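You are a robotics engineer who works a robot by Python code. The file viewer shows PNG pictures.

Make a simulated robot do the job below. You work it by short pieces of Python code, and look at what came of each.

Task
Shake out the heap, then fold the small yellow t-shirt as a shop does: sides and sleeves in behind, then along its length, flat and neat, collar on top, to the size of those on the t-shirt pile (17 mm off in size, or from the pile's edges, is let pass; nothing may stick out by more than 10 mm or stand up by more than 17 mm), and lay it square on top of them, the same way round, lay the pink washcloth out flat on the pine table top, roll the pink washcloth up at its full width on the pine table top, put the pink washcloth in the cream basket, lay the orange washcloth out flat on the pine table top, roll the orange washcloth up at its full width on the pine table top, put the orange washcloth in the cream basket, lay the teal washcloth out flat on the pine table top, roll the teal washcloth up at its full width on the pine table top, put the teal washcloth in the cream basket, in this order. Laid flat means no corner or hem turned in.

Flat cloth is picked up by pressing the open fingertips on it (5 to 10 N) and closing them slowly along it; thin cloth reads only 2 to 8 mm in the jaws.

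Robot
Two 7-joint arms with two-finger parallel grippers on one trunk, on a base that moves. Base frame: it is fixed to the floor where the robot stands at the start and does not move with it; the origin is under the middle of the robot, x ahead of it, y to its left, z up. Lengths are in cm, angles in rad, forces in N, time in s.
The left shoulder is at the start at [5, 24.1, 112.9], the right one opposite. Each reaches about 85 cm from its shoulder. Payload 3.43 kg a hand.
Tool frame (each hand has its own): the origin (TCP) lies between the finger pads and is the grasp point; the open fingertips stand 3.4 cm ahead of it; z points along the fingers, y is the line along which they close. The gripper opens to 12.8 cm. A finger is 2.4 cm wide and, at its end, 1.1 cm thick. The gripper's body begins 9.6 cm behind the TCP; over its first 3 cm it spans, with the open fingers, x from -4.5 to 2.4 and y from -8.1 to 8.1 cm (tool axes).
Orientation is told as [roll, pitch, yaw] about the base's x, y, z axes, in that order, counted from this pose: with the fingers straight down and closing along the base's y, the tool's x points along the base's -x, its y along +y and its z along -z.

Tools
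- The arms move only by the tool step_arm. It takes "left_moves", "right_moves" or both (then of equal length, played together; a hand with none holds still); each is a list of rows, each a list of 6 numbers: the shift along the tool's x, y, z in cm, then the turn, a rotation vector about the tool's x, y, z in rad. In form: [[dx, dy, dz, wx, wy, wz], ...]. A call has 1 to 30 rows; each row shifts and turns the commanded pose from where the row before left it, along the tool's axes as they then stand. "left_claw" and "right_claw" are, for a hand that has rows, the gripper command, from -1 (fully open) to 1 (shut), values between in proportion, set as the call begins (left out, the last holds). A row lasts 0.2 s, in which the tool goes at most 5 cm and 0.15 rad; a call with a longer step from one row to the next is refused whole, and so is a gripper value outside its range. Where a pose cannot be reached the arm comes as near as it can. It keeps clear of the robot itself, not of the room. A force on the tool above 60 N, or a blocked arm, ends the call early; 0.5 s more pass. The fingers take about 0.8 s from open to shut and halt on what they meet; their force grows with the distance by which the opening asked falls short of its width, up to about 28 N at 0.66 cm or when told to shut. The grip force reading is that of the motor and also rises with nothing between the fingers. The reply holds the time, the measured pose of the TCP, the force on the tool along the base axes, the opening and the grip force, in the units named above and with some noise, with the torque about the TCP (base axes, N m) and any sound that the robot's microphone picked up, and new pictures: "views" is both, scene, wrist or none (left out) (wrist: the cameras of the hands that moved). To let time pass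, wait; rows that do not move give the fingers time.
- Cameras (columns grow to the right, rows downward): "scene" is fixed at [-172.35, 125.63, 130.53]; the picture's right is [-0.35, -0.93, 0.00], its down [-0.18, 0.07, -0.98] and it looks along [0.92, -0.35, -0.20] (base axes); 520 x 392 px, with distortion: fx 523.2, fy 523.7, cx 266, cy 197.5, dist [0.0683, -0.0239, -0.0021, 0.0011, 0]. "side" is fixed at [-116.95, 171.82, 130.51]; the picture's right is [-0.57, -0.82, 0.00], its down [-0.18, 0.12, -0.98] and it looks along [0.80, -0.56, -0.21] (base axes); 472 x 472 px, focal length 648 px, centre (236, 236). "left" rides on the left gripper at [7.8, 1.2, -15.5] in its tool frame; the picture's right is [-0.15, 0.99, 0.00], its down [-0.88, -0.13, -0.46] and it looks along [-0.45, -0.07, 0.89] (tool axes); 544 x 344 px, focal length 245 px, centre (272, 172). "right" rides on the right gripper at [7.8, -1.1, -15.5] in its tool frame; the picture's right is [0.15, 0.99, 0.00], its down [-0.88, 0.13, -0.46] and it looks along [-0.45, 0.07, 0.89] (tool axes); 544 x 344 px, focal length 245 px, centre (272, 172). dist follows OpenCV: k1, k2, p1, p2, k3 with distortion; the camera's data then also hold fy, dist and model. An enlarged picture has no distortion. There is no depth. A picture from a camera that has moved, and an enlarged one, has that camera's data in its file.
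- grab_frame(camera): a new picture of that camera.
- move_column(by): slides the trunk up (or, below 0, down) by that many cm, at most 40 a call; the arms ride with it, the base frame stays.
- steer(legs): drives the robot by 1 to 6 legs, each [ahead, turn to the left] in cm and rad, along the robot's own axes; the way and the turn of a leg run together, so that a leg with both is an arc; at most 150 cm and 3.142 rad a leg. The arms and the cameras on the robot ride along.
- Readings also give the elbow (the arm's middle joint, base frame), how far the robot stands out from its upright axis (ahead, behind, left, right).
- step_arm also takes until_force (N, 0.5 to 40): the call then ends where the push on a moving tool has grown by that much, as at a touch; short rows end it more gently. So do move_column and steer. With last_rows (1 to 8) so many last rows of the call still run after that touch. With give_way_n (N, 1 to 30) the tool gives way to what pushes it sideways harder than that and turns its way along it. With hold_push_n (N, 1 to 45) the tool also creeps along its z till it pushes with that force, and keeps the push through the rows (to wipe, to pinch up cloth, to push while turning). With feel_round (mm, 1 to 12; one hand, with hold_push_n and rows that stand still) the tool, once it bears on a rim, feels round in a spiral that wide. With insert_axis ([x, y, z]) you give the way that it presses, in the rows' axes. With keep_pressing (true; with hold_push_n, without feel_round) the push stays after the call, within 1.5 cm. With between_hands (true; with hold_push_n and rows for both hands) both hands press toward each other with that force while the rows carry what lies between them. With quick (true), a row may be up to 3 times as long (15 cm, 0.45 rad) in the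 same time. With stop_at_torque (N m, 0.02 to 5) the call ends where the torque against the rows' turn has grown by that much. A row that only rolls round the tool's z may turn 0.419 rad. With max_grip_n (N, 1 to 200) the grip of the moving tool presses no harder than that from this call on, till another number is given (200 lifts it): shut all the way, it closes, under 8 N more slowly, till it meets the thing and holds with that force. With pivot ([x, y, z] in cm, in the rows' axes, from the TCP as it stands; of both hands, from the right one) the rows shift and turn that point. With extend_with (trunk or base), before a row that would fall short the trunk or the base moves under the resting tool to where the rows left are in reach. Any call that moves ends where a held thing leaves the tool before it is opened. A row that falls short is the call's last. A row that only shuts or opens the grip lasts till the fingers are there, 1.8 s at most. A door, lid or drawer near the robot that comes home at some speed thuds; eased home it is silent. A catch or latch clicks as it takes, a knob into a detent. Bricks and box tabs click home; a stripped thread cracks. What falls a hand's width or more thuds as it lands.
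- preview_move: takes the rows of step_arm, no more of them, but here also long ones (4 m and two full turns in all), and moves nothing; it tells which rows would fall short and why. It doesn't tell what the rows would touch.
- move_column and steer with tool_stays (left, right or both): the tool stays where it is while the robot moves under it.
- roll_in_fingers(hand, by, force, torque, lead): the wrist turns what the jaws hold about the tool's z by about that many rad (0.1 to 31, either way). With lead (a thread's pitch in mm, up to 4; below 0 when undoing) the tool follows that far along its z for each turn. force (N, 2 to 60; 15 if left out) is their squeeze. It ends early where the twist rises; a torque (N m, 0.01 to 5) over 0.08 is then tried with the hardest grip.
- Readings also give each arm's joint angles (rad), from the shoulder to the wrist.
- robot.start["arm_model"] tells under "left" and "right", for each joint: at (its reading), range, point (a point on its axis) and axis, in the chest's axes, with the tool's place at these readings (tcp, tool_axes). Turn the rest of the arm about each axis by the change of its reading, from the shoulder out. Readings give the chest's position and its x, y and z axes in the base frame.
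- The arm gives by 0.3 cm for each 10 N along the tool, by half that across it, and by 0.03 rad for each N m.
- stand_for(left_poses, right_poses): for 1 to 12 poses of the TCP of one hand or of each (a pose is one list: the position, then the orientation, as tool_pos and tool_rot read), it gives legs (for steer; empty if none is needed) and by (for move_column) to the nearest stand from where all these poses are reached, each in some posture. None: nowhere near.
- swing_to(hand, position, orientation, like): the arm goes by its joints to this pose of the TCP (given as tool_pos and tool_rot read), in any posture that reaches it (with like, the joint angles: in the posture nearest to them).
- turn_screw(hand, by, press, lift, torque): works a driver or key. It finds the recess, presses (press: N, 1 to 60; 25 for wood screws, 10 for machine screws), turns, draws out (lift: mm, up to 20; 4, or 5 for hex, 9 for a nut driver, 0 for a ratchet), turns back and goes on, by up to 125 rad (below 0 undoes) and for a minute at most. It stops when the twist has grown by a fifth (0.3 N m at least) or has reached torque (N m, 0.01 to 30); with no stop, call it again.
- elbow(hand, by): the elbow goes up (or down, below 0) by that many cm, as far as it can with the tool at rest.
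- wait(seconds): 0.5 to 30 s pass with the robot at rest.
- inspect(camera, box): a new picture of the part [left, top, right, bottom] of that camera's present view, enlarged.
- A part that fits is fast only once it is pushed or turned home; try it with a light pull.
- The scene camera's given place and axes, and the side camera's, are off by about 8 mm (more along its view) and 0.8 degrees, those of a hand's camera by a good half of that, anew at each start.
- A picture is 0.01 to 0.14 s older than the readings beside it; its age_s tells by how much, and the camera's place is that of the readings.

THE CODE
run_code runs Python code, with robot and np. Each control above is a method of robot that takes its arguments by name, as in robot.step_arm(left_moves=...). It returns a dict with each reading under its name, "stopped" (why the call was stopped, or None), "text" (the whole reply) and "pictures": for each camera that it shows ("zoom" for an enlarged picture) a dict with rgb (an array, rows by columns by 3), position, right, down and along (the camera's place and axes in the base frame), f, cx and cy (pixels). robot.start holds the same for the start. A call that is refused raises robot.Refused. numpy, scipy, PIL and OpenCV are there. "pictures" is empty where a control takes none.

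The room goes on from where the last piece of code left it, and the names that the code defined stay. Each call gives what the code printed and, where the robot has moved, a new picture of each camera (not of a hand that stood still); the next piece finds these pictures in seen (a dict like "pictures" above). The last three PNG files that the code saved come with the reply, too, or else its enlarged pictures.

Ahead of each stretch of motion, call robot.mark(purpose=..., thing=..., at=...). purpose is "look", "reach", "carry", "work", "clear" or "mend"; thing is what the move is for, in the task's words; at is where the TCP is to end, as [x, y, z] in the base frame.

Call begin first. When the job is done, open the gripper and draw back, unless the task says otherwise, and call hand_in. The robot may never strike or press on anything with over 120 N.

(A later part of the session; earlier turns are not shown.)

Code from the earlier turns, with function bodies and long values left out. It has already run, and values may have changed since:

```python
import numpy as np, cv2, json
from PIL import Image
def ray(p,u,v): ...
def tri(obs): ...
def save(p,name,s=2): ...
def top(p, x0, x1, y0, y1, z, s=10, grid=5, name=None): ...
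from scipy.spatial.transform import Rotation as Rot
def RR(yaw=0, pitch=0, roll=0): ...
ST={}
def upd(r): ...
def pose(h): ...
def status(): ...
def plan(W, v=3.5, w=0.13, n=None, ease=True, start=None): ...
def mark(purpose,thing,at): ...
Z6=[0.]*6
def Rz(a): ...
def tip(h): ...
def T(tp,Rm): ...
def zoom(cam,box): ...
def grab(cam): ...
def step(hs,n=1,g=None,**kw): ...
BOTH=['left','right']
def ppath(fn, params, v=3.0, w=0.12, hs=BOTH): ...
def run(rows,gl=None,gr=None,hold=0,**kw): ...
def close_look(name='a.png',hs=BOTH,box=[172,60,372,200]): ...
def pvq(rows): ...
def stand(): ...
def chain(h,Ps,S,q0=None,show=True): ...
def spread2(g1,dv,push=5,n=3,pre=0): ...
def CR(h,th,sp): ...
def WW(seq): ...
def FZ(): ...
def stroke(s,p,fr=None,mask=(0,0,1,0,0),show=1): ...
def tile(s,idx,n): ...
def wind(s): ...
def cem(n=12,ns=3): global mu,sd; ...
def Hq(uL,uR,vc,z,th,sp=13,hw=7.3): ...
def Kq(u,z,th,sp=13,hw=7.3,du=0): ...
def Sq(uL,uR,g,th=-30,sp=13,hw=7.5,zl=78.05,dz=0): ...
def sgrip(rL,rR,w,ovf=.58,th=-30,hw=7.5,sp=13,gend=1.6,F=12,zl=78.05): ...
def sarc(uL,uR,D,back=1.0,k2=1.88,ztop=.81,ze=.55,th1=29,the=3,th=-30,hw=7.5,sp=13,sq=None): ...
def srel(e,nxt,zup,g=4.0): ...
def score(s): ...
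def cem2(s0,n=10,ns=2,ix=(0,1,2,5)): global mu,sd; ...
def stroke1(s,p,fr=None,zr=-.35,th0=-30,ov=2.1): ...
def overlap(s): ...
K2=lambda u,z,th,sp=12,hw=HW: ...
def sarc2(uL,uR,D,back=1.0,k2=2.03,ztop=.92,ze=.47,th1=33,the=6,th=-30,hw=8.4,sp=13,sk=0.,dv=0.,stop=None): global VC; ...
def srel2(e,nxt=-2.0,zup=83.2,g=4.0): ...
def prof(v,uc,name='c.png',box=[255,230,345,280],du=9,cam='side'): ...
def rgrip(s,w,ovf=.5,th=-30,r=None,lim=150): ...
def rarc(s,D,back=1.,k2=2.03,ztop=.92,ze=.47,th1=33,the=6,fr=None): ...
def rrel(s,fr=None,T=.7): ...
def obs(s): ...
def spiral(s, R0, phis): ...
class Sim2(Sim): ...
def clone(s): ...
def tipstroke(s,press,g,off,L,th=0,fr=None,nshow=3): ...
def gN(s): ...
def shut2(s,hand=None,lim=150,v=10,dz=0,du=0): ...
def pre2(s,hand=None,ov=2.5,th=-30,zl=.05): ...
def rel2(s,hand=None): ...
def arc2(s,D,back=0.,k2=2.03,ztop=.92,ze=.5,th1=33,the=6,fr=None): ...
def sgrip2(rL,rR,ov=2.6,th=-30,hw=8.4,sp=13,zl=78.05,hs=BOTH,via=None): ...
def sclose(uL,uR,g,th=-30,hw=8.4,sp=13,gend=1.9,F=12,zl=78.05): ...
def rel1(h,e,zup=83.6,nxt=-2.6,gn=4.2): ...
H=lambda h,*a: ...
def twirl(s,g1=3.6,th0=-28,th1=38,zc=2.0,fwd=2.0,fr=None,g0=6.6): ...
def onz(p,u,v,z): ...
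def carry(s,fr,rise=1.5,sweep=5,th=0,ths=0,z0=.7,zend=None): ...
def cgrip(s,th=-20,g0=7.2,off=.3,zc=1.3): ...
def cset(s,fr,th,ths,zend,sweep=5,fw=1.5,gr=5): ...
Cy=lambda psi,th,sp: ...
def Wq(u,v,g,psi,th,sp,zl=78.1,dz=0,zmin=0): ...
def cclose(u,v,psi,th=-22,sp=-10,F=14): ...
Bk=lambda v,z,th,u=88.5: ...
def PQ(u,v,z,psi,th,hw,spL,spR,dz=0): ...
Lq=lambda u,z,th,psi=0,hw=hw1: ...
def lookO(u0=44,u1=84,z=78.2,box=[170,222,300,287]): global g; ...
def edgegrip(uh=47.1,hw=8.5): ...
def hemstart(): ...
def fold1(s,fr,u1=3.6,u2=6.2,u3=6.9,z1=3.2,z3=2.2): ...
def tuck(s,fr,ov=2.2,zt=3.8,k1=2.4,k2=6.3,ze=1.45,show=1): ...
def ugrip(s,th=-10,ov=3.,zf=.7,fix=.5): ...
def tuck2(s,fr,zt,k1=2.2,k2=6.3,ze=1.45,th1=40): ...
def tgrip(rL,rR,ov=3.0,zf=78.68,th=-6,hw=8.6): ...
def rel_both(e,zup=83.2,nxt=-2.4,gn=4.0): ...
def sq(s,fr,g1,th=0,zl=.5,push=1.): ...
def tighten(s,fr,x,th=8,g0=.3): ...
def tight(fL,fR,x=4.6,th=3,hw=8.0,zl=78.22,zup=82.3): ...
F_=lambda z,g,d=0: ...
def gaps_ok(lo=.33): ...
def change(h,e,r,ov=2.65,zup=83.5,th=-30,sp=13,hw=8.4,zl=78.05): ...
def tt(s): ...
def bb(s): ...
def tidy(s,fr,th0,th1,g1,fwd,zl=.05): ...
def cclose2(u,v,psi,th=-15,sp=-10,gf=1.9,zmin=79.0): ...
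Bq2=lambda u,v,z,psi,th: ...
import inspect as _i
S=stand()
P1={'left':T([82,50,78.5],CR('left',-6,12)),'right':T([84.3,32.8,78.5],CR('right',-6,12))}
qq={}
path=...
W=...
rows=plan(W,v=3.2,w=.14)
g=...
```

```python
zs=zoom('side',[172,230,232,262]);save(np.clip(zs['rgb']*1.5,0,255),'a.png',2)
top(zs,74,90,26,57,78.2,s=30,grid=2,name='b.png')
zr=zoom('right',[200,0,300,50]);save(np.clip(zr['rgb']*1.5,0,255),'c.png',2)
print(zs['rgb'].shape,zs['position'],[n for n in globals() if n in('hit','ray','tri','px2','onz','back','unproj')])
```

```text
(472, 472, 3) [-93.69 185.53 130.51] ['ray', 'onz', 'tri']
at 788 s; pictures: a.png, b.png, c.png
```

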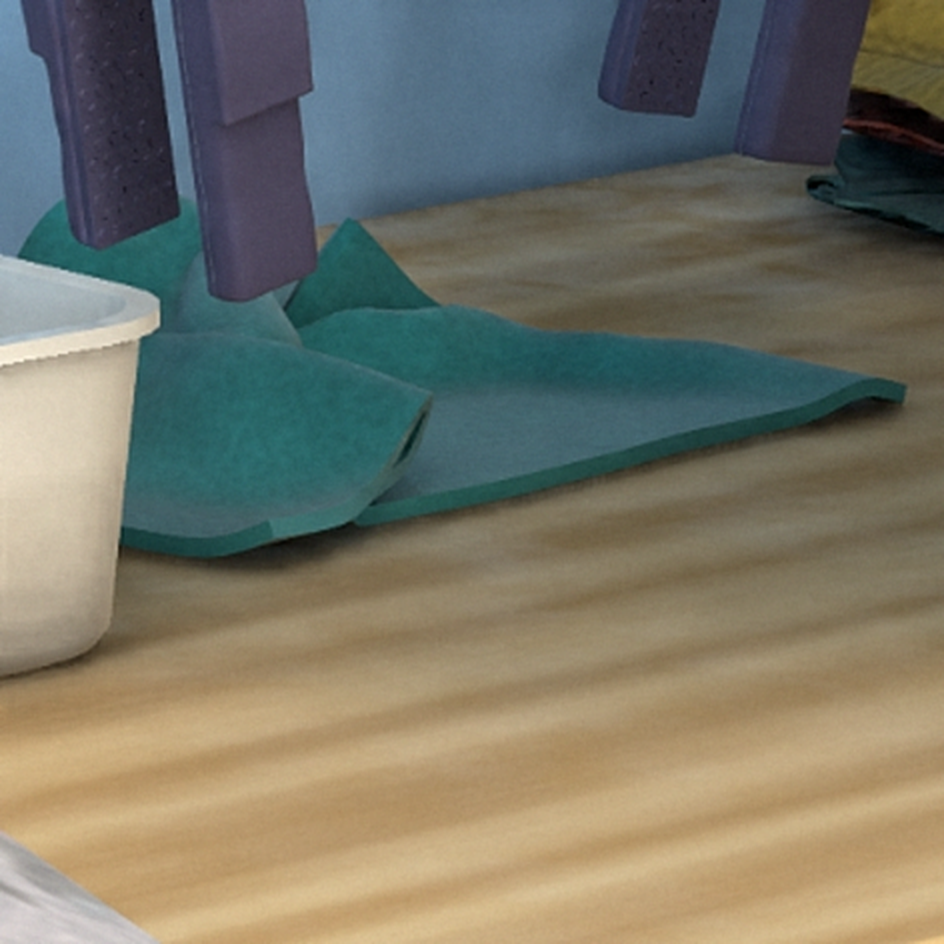

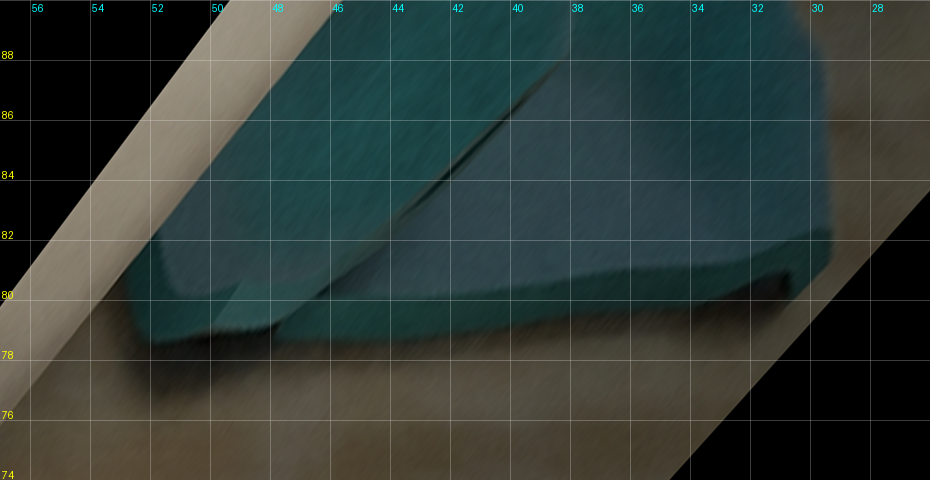

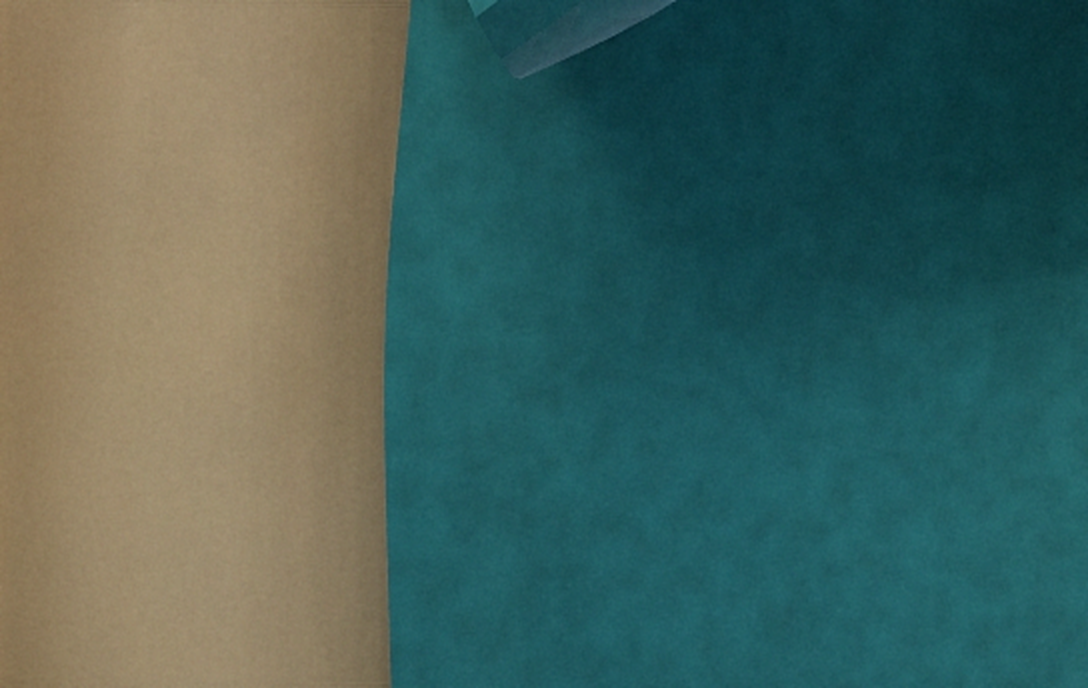

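```python
PL=lambda z:T([81.6,50.3,z],Rz(15)@CR('left',0,12));PR=lambda z:T([84.2,33.2,z],Rz(4)@CR('right',0,12))
rows=plan({'left':[PL(80.8),PL(78.75)],'right':[PR(80.8),PR(78.75)]},v=1.6,w=.12);print(pvq(rows))
mark('reach','teal washcloth',[84.2,32.5,82])
f0=FZ();run(rows,gl=3.8,gr=4.0,hold=1);print(f0,FZ())
a=robot.step_arm(right_moves=[Z6]*3,hold_push_n=7);upd(a);print(tip('right'),FZ())
close_look('a.png')
```

```text
OK
[2.4, 1.7] [1.8, 1.4]
[84.21 33.3  78.49] [1.2, 4.1]
at 791 s; pictures: scene, right, left, side, a.png
```

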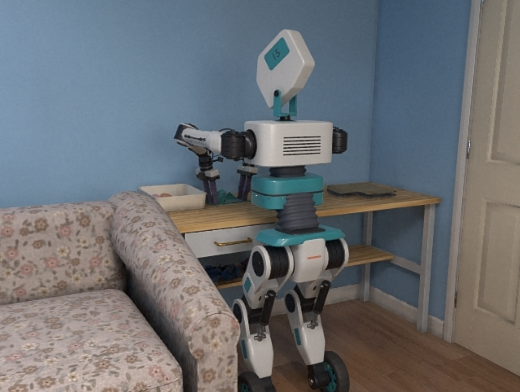

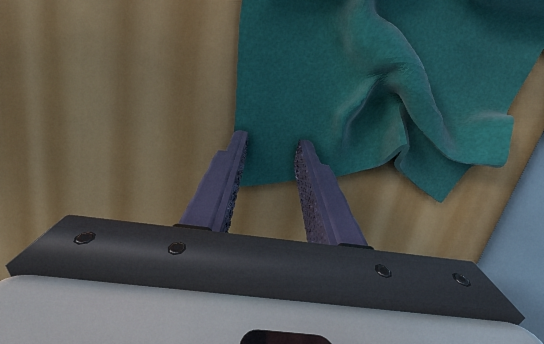

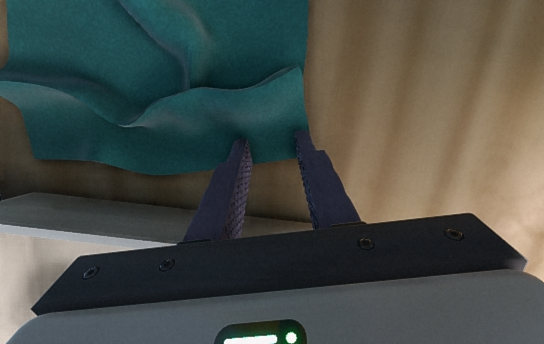

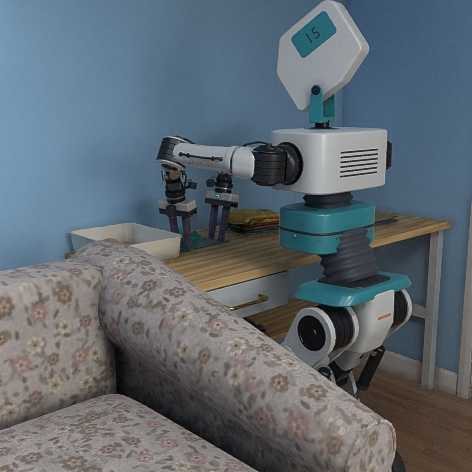

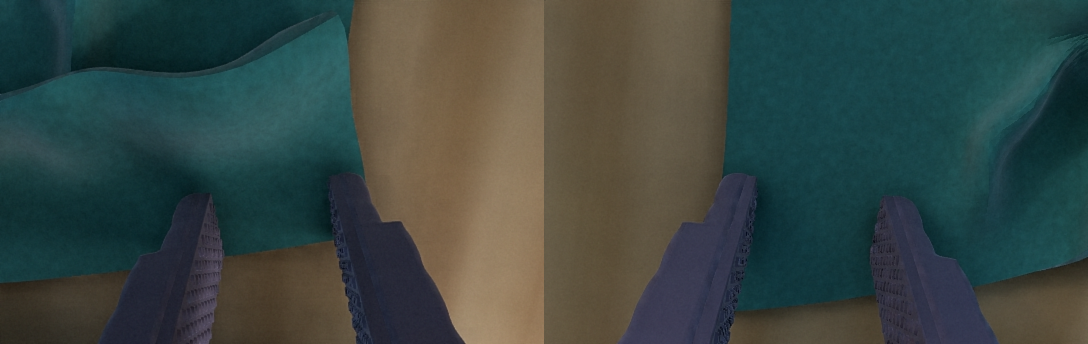

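```python
mark('work','teal washcloth',[83.2,26,82.8])
a=upd(robot.step_arm(left_moves=[Z6]*2,right_moves=[Z6]*2,hold_push_n=7));print(tip('left'),tip('right'),FZ())
step(['right'],4,g=0,hold_push_n=7,max_grip_n=25);print(tip('right'),FZ(),ST['right_finger_gap'])
if ST['right_finger_gap']>0.25:
    rows=plan({'right':[T([84.1,32.5,79.2],Rz(4)@CR('right',0,12)),T([83.6,27.2,79.6],Rz(6)@CR('right',0,10))]},v=1.2);print(pvq(rows));run(rows,hold=1)
    print(ST['right_ft_force'],ST['right_finger_gap'],FZ())
close_look('a.png',box=[152,0,392,190]);save(np.clip(zoom('side',[172,225,242,262])['rgb']*1.5,0,255),'b.png',2)
```

```text
[81.66 50.28 78.55] [84.2  33.33 78.46] [6.4, 5.5]
[84.21 33.34 78.43] [5.8, 7.9] 0.46
OK
[-0.5, -1.2, 0.2] 0.44 [6.4, 0.2]
at 796 s; pictures: scene, right, side, a.png, b.png
```

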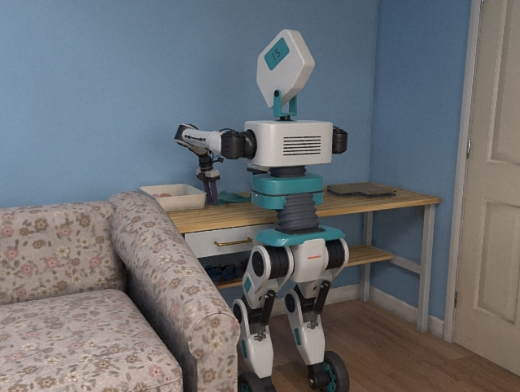

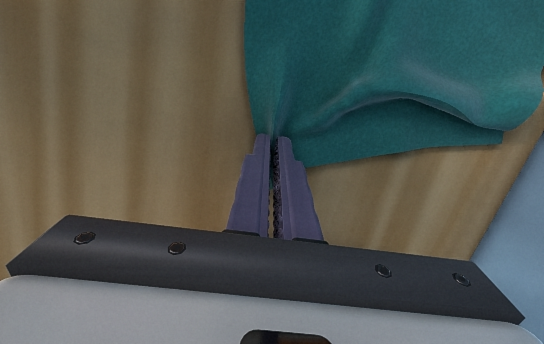

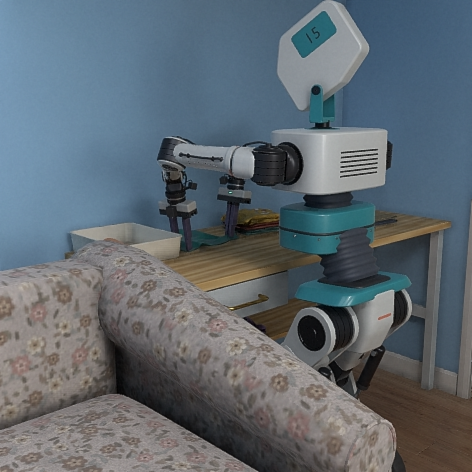

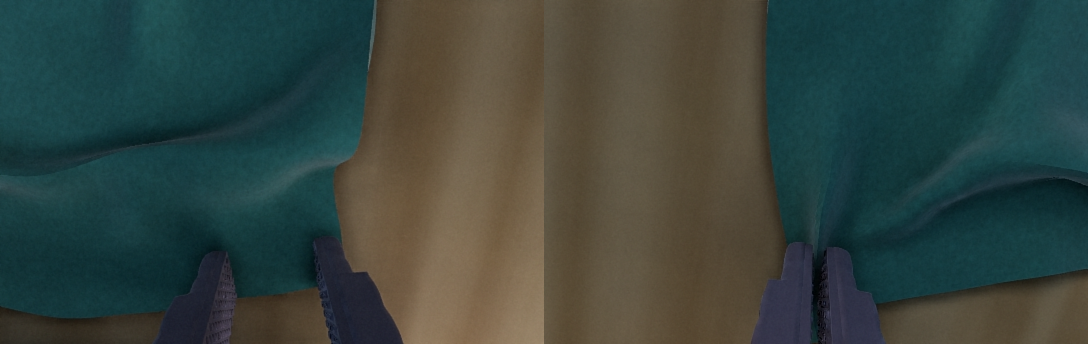

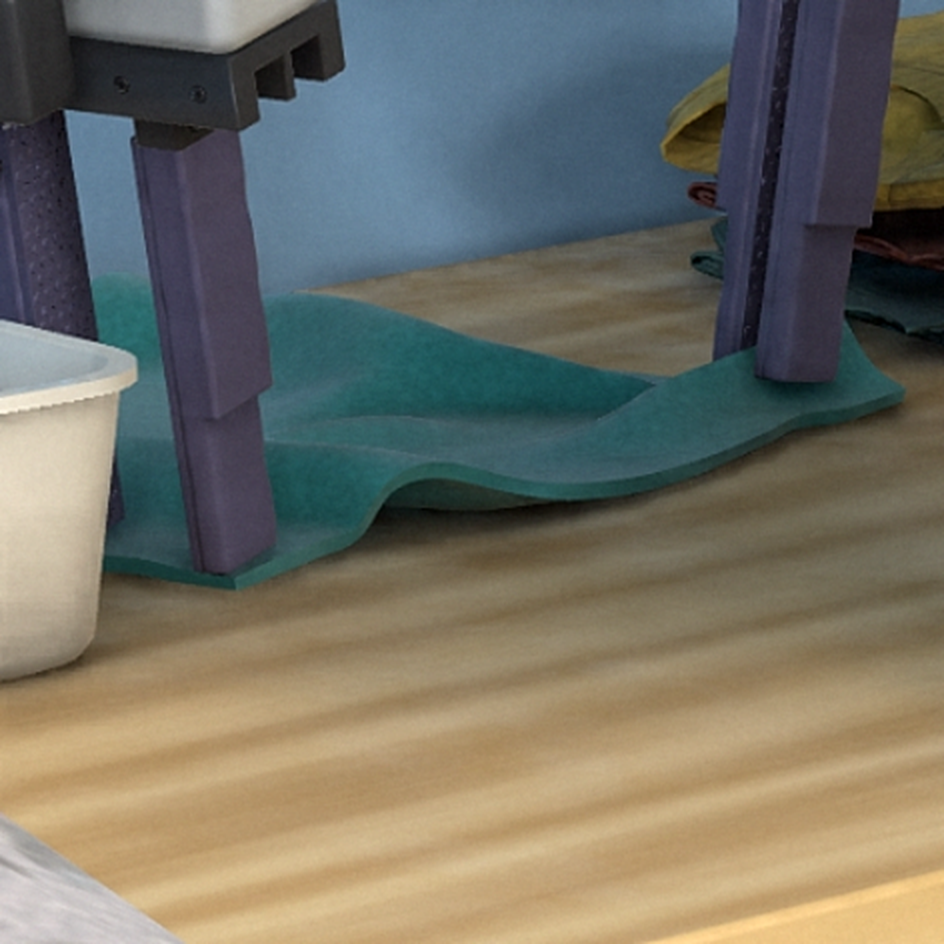

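```python
g={h:grab(h) for h in BOTH};ims=[]
for h in BOTH:
    top(g[h],76,106,21,57,78.4,s=19,grid=2,name='b.png');ims.append(np.array(Image.open('b.png')))
Image.fromarray(np.clip(np.hstack(ims)*1.4,0,255).astype(np.uint8)).save('b.png')
mark('reach','teal washcloth',[81.5,51,81.9])
step(['left'],4,g=0,hold_push_n=7,max_grip_n=25);print(tip('left'),FZ(),ST['left_finger_gap'])
close_look('a.png',box=[152,0,392,190]);save(np.clip(zoom('side',[172,225,242,262])['rgb']*1.5,0,255),'c.png',2)
```

```text
[81.68 50.2  78.55] [6.4, 0.0] 0.44
at 798 s; pictures: scene, left, side, b.png, a.png, c.png
```

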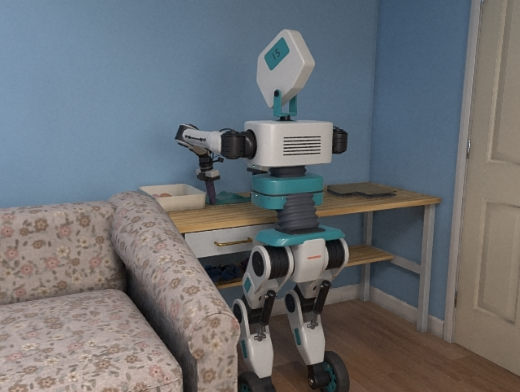

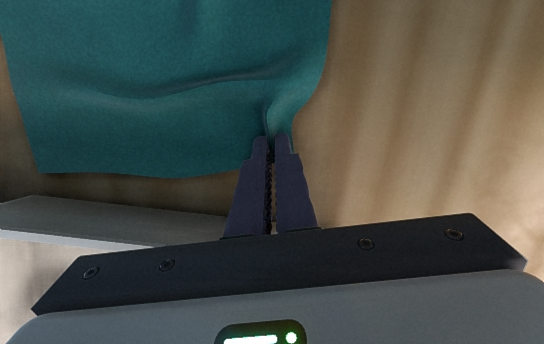

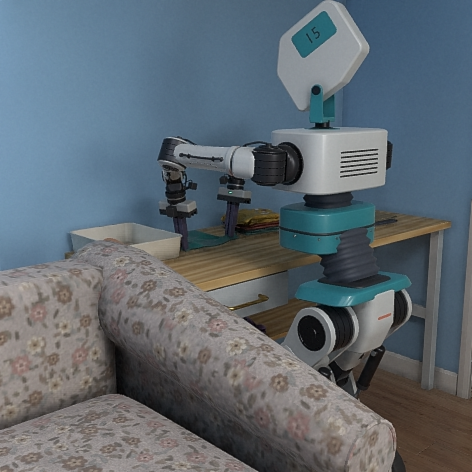

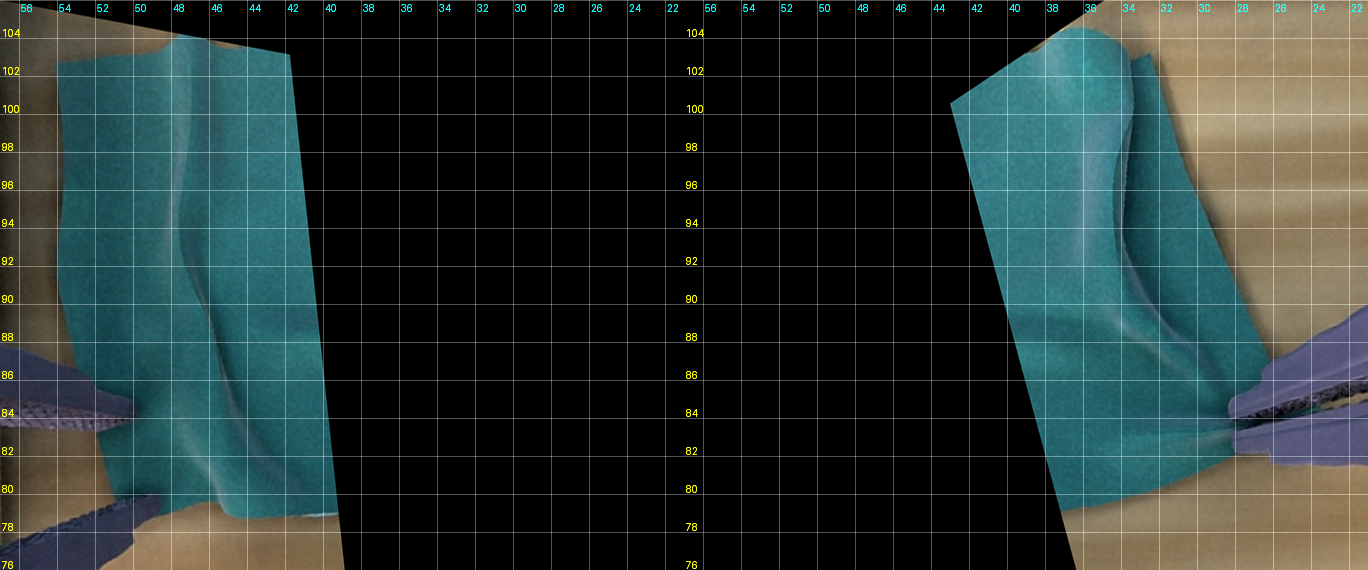

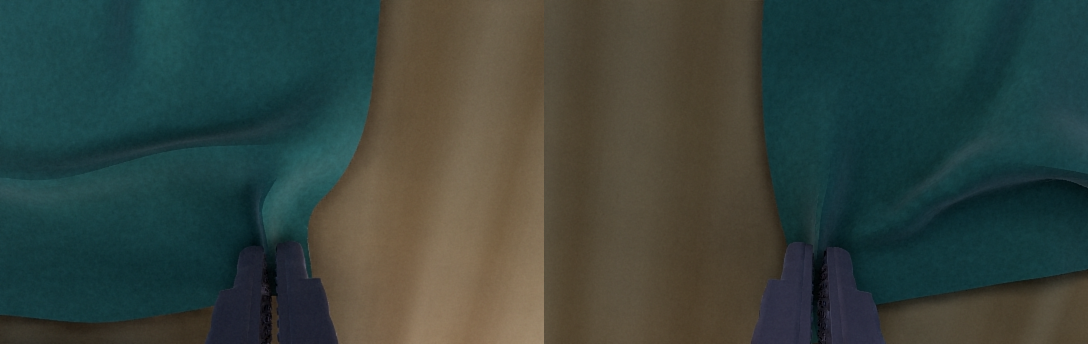

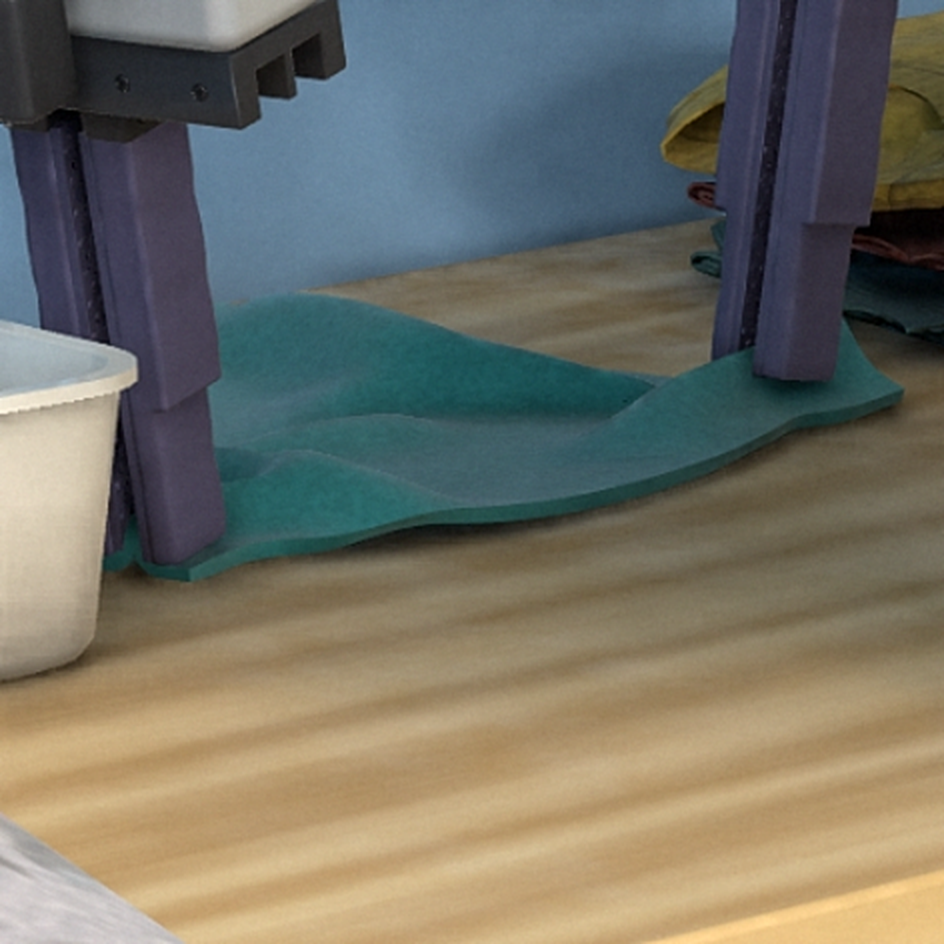

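```python
def PQ2(u,v,z,psi,th,hw,spL,spR,dz=0,yl=0,yr=0):
    return {h:T(np.array([u,v,z+sg*dz])+Rz(psi)@np.array([0,sg*hw,0]),Rz(psi+y)@CR(h,th,sp)) for h,sg,sp,y in [('left',1,spL,yl),('right',-1,spR,yr)]}
c=(tip('left')+tip('right'))/2;d=tip('left')-tip('right');hw0=np.hypot(*d[:2])/2;psi0=np.degrees(np.arctan2(d[1],d[0]))-90;print(c,hw0,psi0)
p0=[*c,psi0,0,hw0,12,10,d[2]/2,15-psi0,6-psi0];print([Rot.from_matrix(PQ2(*p0)[h][1].T@pose(h)[1]).magnitude() for h in BOTH])
prm=[p0,[81.3,38.8,85,6,-7,hw0+.2,11,9,0,3,0],[77,39.5,96,12,-17,hw0+.3,9,6,0,0,0],[69,43,102.5,45,-24,hw0+.35,7,1,0,0,0],[61.3,51.5,102.5,90,-26,hw0+.35,6,-3,0,0,0]]
rows=ppath(PQ2,prm,v=3.2,w=.135);print(len(rows['left']),pvq(rows))
if pvq(rows)=='OK':
    mark('carry','teal washcloth',[49.3,50,105.5])
    run(rows,hold=1,max_grip_n=200);status()
    save(zoom('side',[140,130,300,290]),'a.png');save(zoom('scene',[160,120,300,230]),'b.png')
```

```text
[82.63 38.72 78.92] 11.511918985891263 4.70753133862307
[0.008934992390935804, 0.007366089719838965]
19 OK
left p [ 49.14  50.09 105.11] ypr [177.3   5.  -26. ] gap 0.42 gf 23.6 F [ 0.3 -2.9  0.8] q [2.634, 0.127, -1.95, 2.077, -0.747, 1.501, 1.473] elb [ 43.  67. 139.]
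right p [ 72.99  49.97 105.48] ypr [-1.  -2.3 26.1] gap 0.44 gf 28.0 F [ 2.3 -1.7  0.2] q [1.922, 0.127, -1.651, 1.199, -1.054, 1.244, -2.079] elb [ 56.  14. 123.]
t 801.8 stopped None chest [ 21.93  40.35 112.7 ]
at 803 s; pictures: scene, right, left, side, a.png, b.png
```

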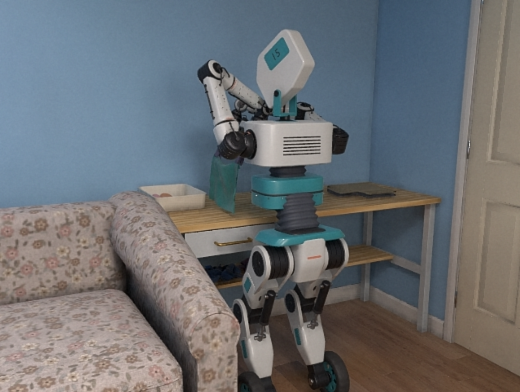

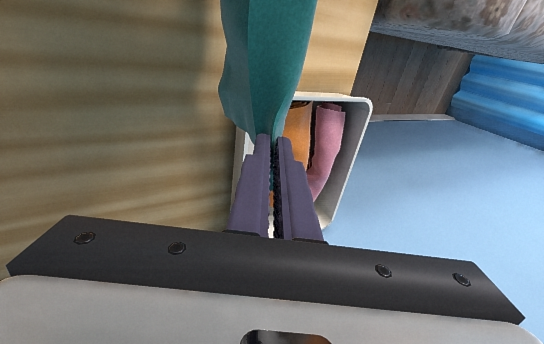

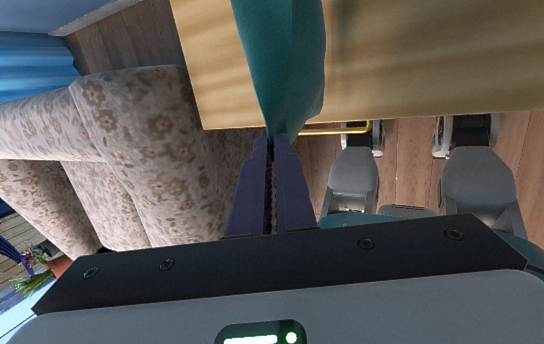

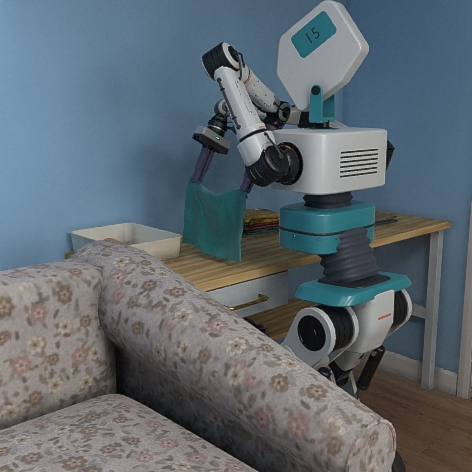

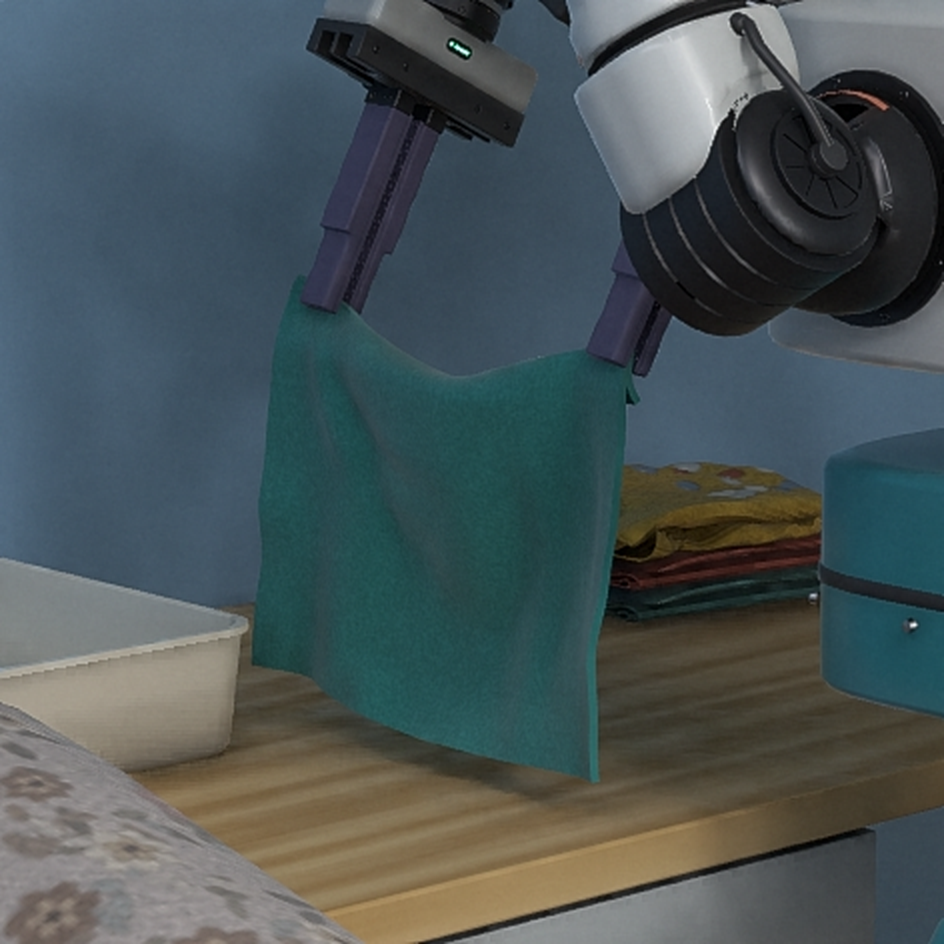

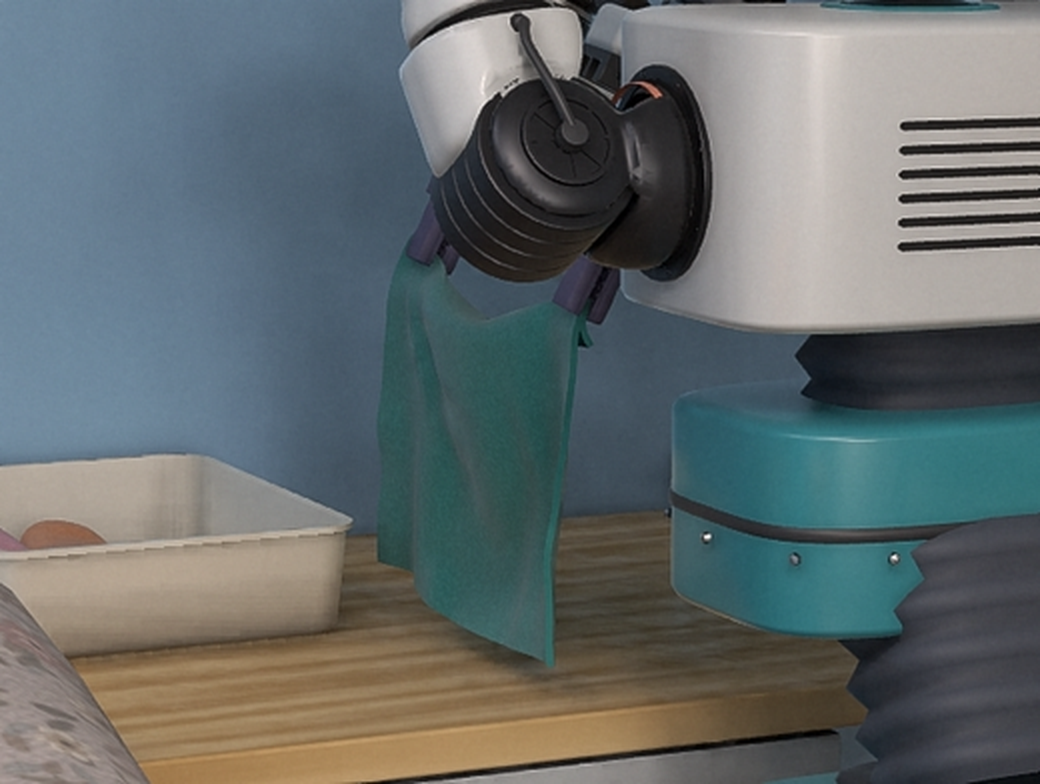

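```python
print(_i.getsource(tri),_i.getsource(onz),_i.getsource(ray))
z1=zoom('side',[140,130,300,290]);z2=zoom('scene',[160,120,300,230])
def onplane(p,px,ax,val):
    o=np.array(p['position']);d=np.array(p['along'])+np.array(p['right'])*(px[0]-p['cx'])/p['f']+np.array(p['down'])*(px[1]-p['cy'])/p['f']
    return o+d*(val-o[ax])/d[ax]
for nm,a,b in [('far',(253,664),(379,561)),('near',(597,782),(553,666)),('sag',(462,377),(487,320)),('tipR',(322,311),(424,264)),('tipL',(607,365),(570,312))]:
    print(nm,[onplane(z1,np.array(a)/2,1,v).round(1) for v in (51,53)],[onplane(z2,np.array(b)/2,1,v).round(1) for v in (51,53)])
print(tip('left'),tip('right'))
```

```text
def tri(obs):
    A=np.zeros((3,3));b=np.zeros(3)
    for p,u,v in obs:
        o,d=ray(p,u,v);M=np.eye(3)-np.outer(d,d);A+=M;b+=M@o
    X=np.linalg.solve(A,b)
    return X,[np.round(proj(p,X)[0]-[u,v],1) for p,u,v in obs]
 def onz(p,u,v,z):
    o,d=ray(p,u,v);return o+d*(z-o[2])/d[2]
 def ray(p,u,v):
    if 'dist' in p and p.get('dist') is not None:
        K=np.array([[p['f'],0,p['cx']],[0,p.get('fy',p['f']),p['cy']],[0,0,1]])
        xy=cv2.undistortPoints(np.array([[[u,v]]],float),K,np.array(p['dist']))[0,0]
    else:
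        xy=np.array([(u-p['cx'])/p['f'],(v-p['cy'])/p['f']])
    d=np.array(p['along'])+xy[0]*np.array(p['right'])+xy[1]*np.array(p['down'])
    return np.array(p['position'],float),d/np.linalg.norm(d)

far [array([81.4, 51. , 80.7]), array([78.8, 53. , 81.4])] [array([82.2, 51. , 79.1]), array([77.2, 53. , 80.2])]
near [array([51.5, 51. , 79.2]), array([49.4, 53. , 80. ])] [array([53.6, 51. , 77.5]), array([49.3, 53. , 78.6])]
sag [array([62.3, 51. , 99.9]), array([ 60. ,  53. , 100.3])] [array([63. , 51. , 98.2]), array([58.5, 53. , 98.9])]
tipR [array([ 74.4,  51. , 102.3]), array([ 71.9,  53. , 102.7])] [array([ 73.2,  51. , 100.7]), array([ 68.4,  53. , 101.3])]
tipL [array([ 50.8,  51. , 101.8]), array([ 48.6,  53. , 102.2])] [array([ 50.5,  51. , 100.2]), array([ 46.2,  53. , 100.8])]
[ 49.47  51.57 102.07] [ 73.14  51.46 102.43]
at 805 s; pictures: 1418_zoom.png, 1419_zoom.png
```

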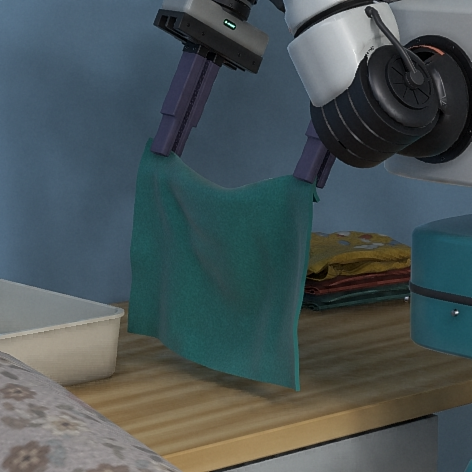

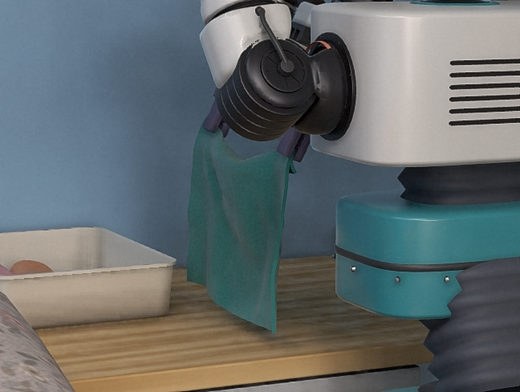

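```python
hwT=12.25
LT=lambda v,z,th,hw=hwT:PQ(49.3+hw,v,z,90,th,hw,6,-3)
prm=[(51.5,102.5,-26,11.86),(50.3,99.8,-26,12.0),(46,95,-22,12.15),(39,88,-12,hwT),(33.3,83,-2,hwT),(31,80.9,6,hwT)]
rows=ppath(LT,prm,v=2.6,w=.12);print(len(rows['left']),pvq(rows))
if pvq(rows)=='OK':
    mark('carry','teal washcloth',[49,31.3,84.3])
    run(rows,hold=1);status()
    save(zoom('side',[170,222,300,287]),'a.png');g={h:grab(h) for h in BOTH};ims=[]
    for h in BOTH:
        top(g[h],43,83,23,57,78.2,s=18,grid=2,name='b.png');ims.append(np.array(Image.open('b.png')))
    Image.fromarray(np.clip(np.hstack(ims)*1.3,0,255).astype(np.uint8)).save('b.png')
```

```text
13 OK
left p [49.02 31.35 84.27] ypr [-179.2    6.5    6. ] gap 0.42 gf 23.4 F [-0.5 -0.5  0.8] q [1.946, -0.154, -1.972, 1.986, -1.557, 0.979, 2.115] elb [ 55.  58. 123.]
right p [73.67 31.31 84.36] ypr [ 0.2 -3.2 -5.9] gap 0.44 gf 28.5 F [ 2.5 -0.4  1.6] q [1.796, 0.248, -2.066, 1.415, -1.37, 1.248, -2.054] elb [ 57.  10. 119.]
t 808.4 stopped None chest [ 21.91  40.35 112.66]
at 808 s; pictures: scene, right, left, side, a.png, b.png
```

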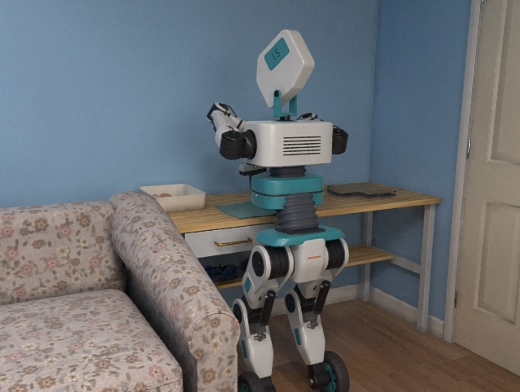

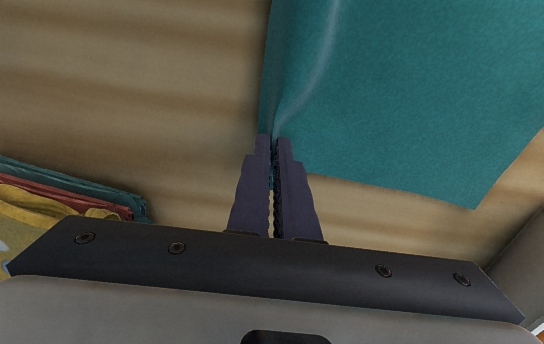

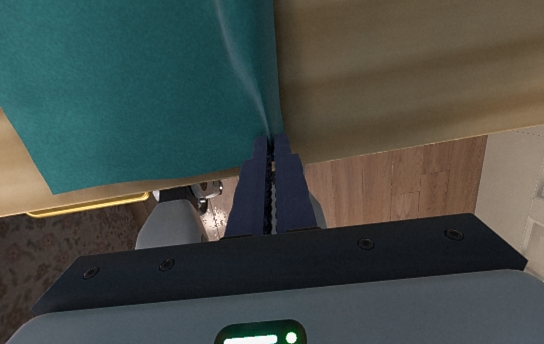

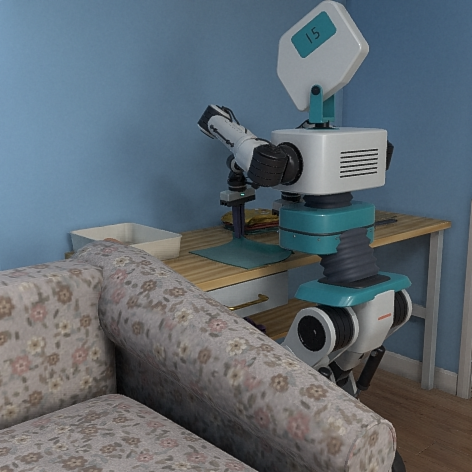

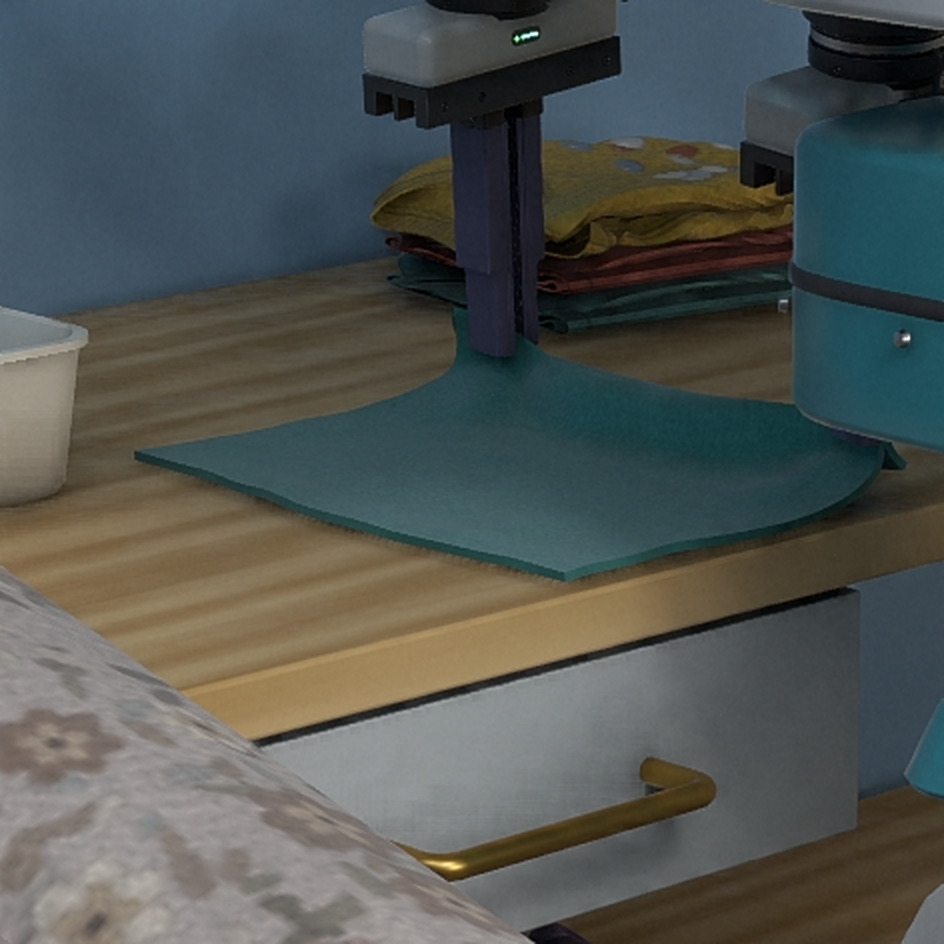

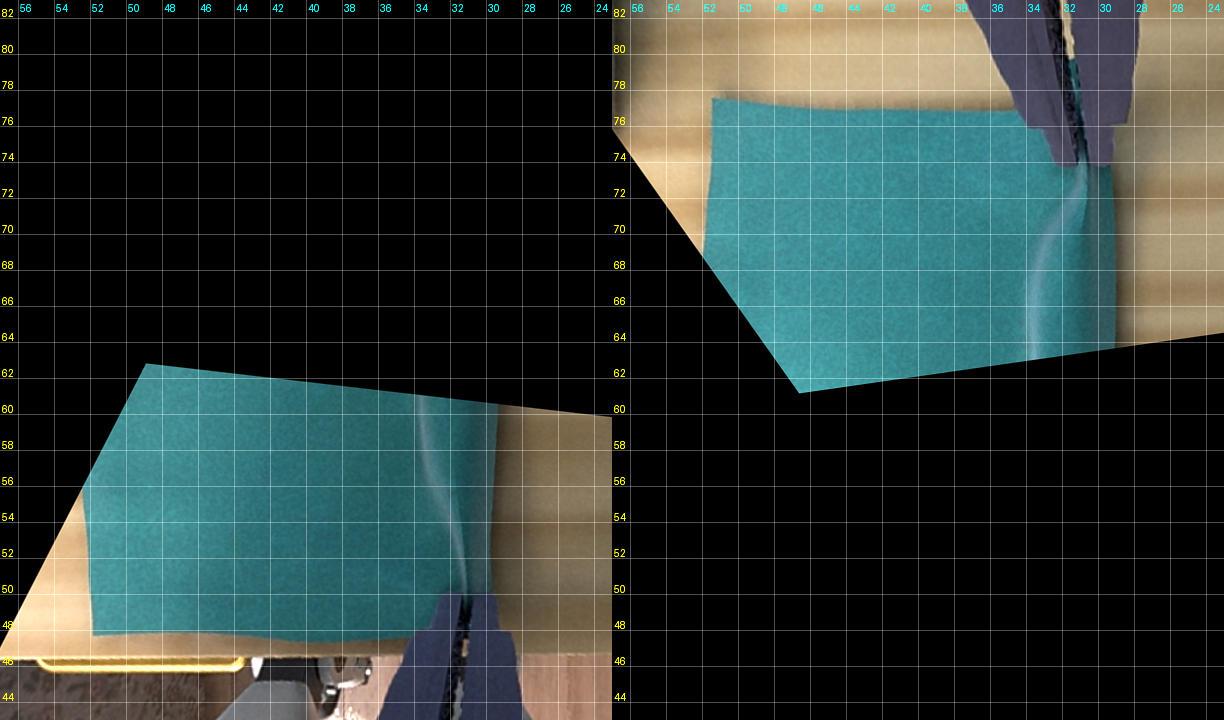

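```python
mark('work','teal washcloth',[49,29.3,81.9])
prm=[(31,80.9,6,hwT),(30.7,80.2,10,hwT+.03),(30.8,79.2,5,hwT+.08),(30.8,78.6,0,hwT+.1)]
LT=lambda v,z,th,hw=hwT:PQ(49.3+hwT,v,z,90,th,hw,6,-3,.05)
rows=ppath(LT,prm,v=1.0,w=.1);print(len(rows['left']),pvq(rows));run(rows,hold=1);print(FZ(),tip('left'),tip('right'))
close_look('a.png',box=[152,20,392,200])
```

```text
5 OK
[6.5, 7.3] [49.22 30.77 78.79] [73.9  30.73 78.82]
at 810 s; pictures: scene, right, left, side, a.png
```

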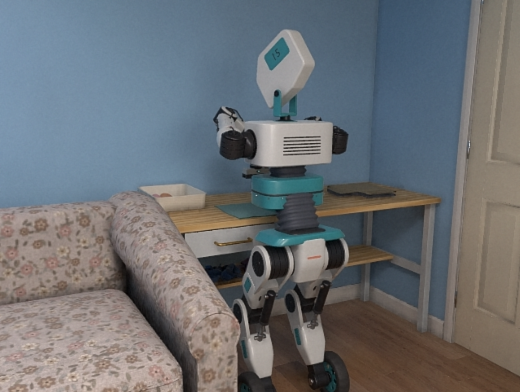

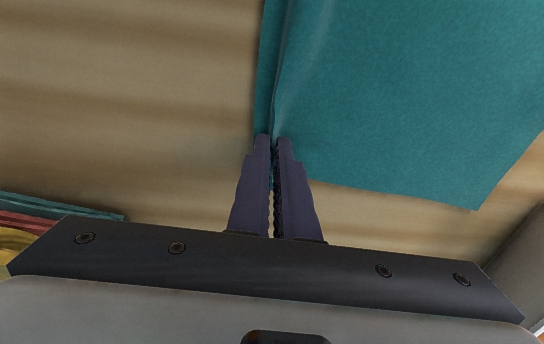

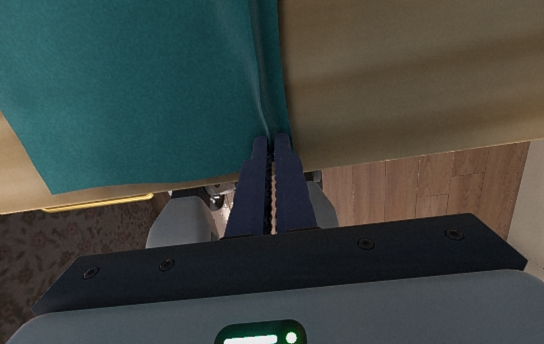

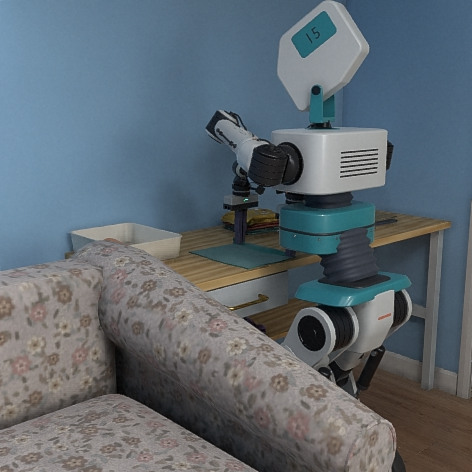

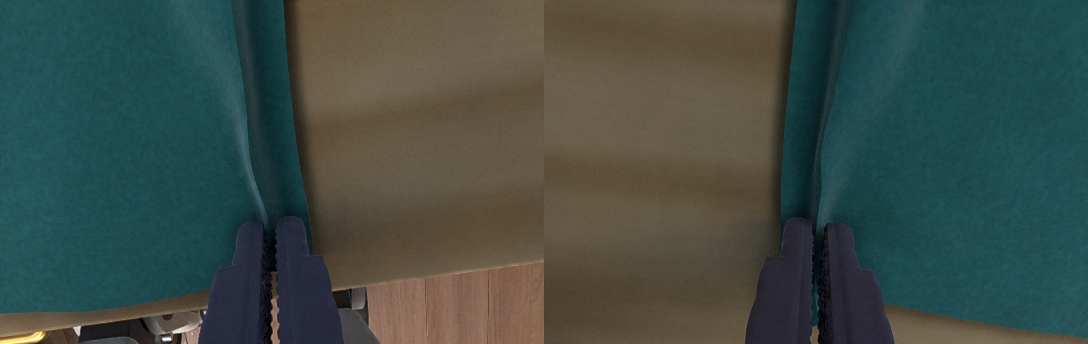

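```python
spread2(3.8,[0,-1.6,0],push=5,n=2,pre=1)
mark('clear','teal washcloth',[49,29.3,87])
rows=plan(WW([LT(29.2,80.3,0),LT(29.5,84,-3)]),v=2.2,ease=False);print(pvq(rows));run(rows,max_grip_n=200)
def lookT():
    global g
    save(zoom('side',[190,225,300,280]),'a.png');g={h:grab(h) for h in BOTH};ims=[]
    for h in BOTH:
        top(g[h],43,83,22,56,78.2,s=18,grid=2,name='b.png');ims.append(np.array(Image.open('b.png')))
    Image.fromarray(np.clip(np.hstack(ims)*1.3,0,255).astype(np.uint8)).save('b.png')
lookT()
```

```text
[(array([49.19, 29.29, 78.45]), 4.8, 3.82), (array([73.87, 29.25, 78.6 ]), 0.2, 3.84)] None
OK
at 817 s; pictures: scene, right, left, side, a.png, b.png
```

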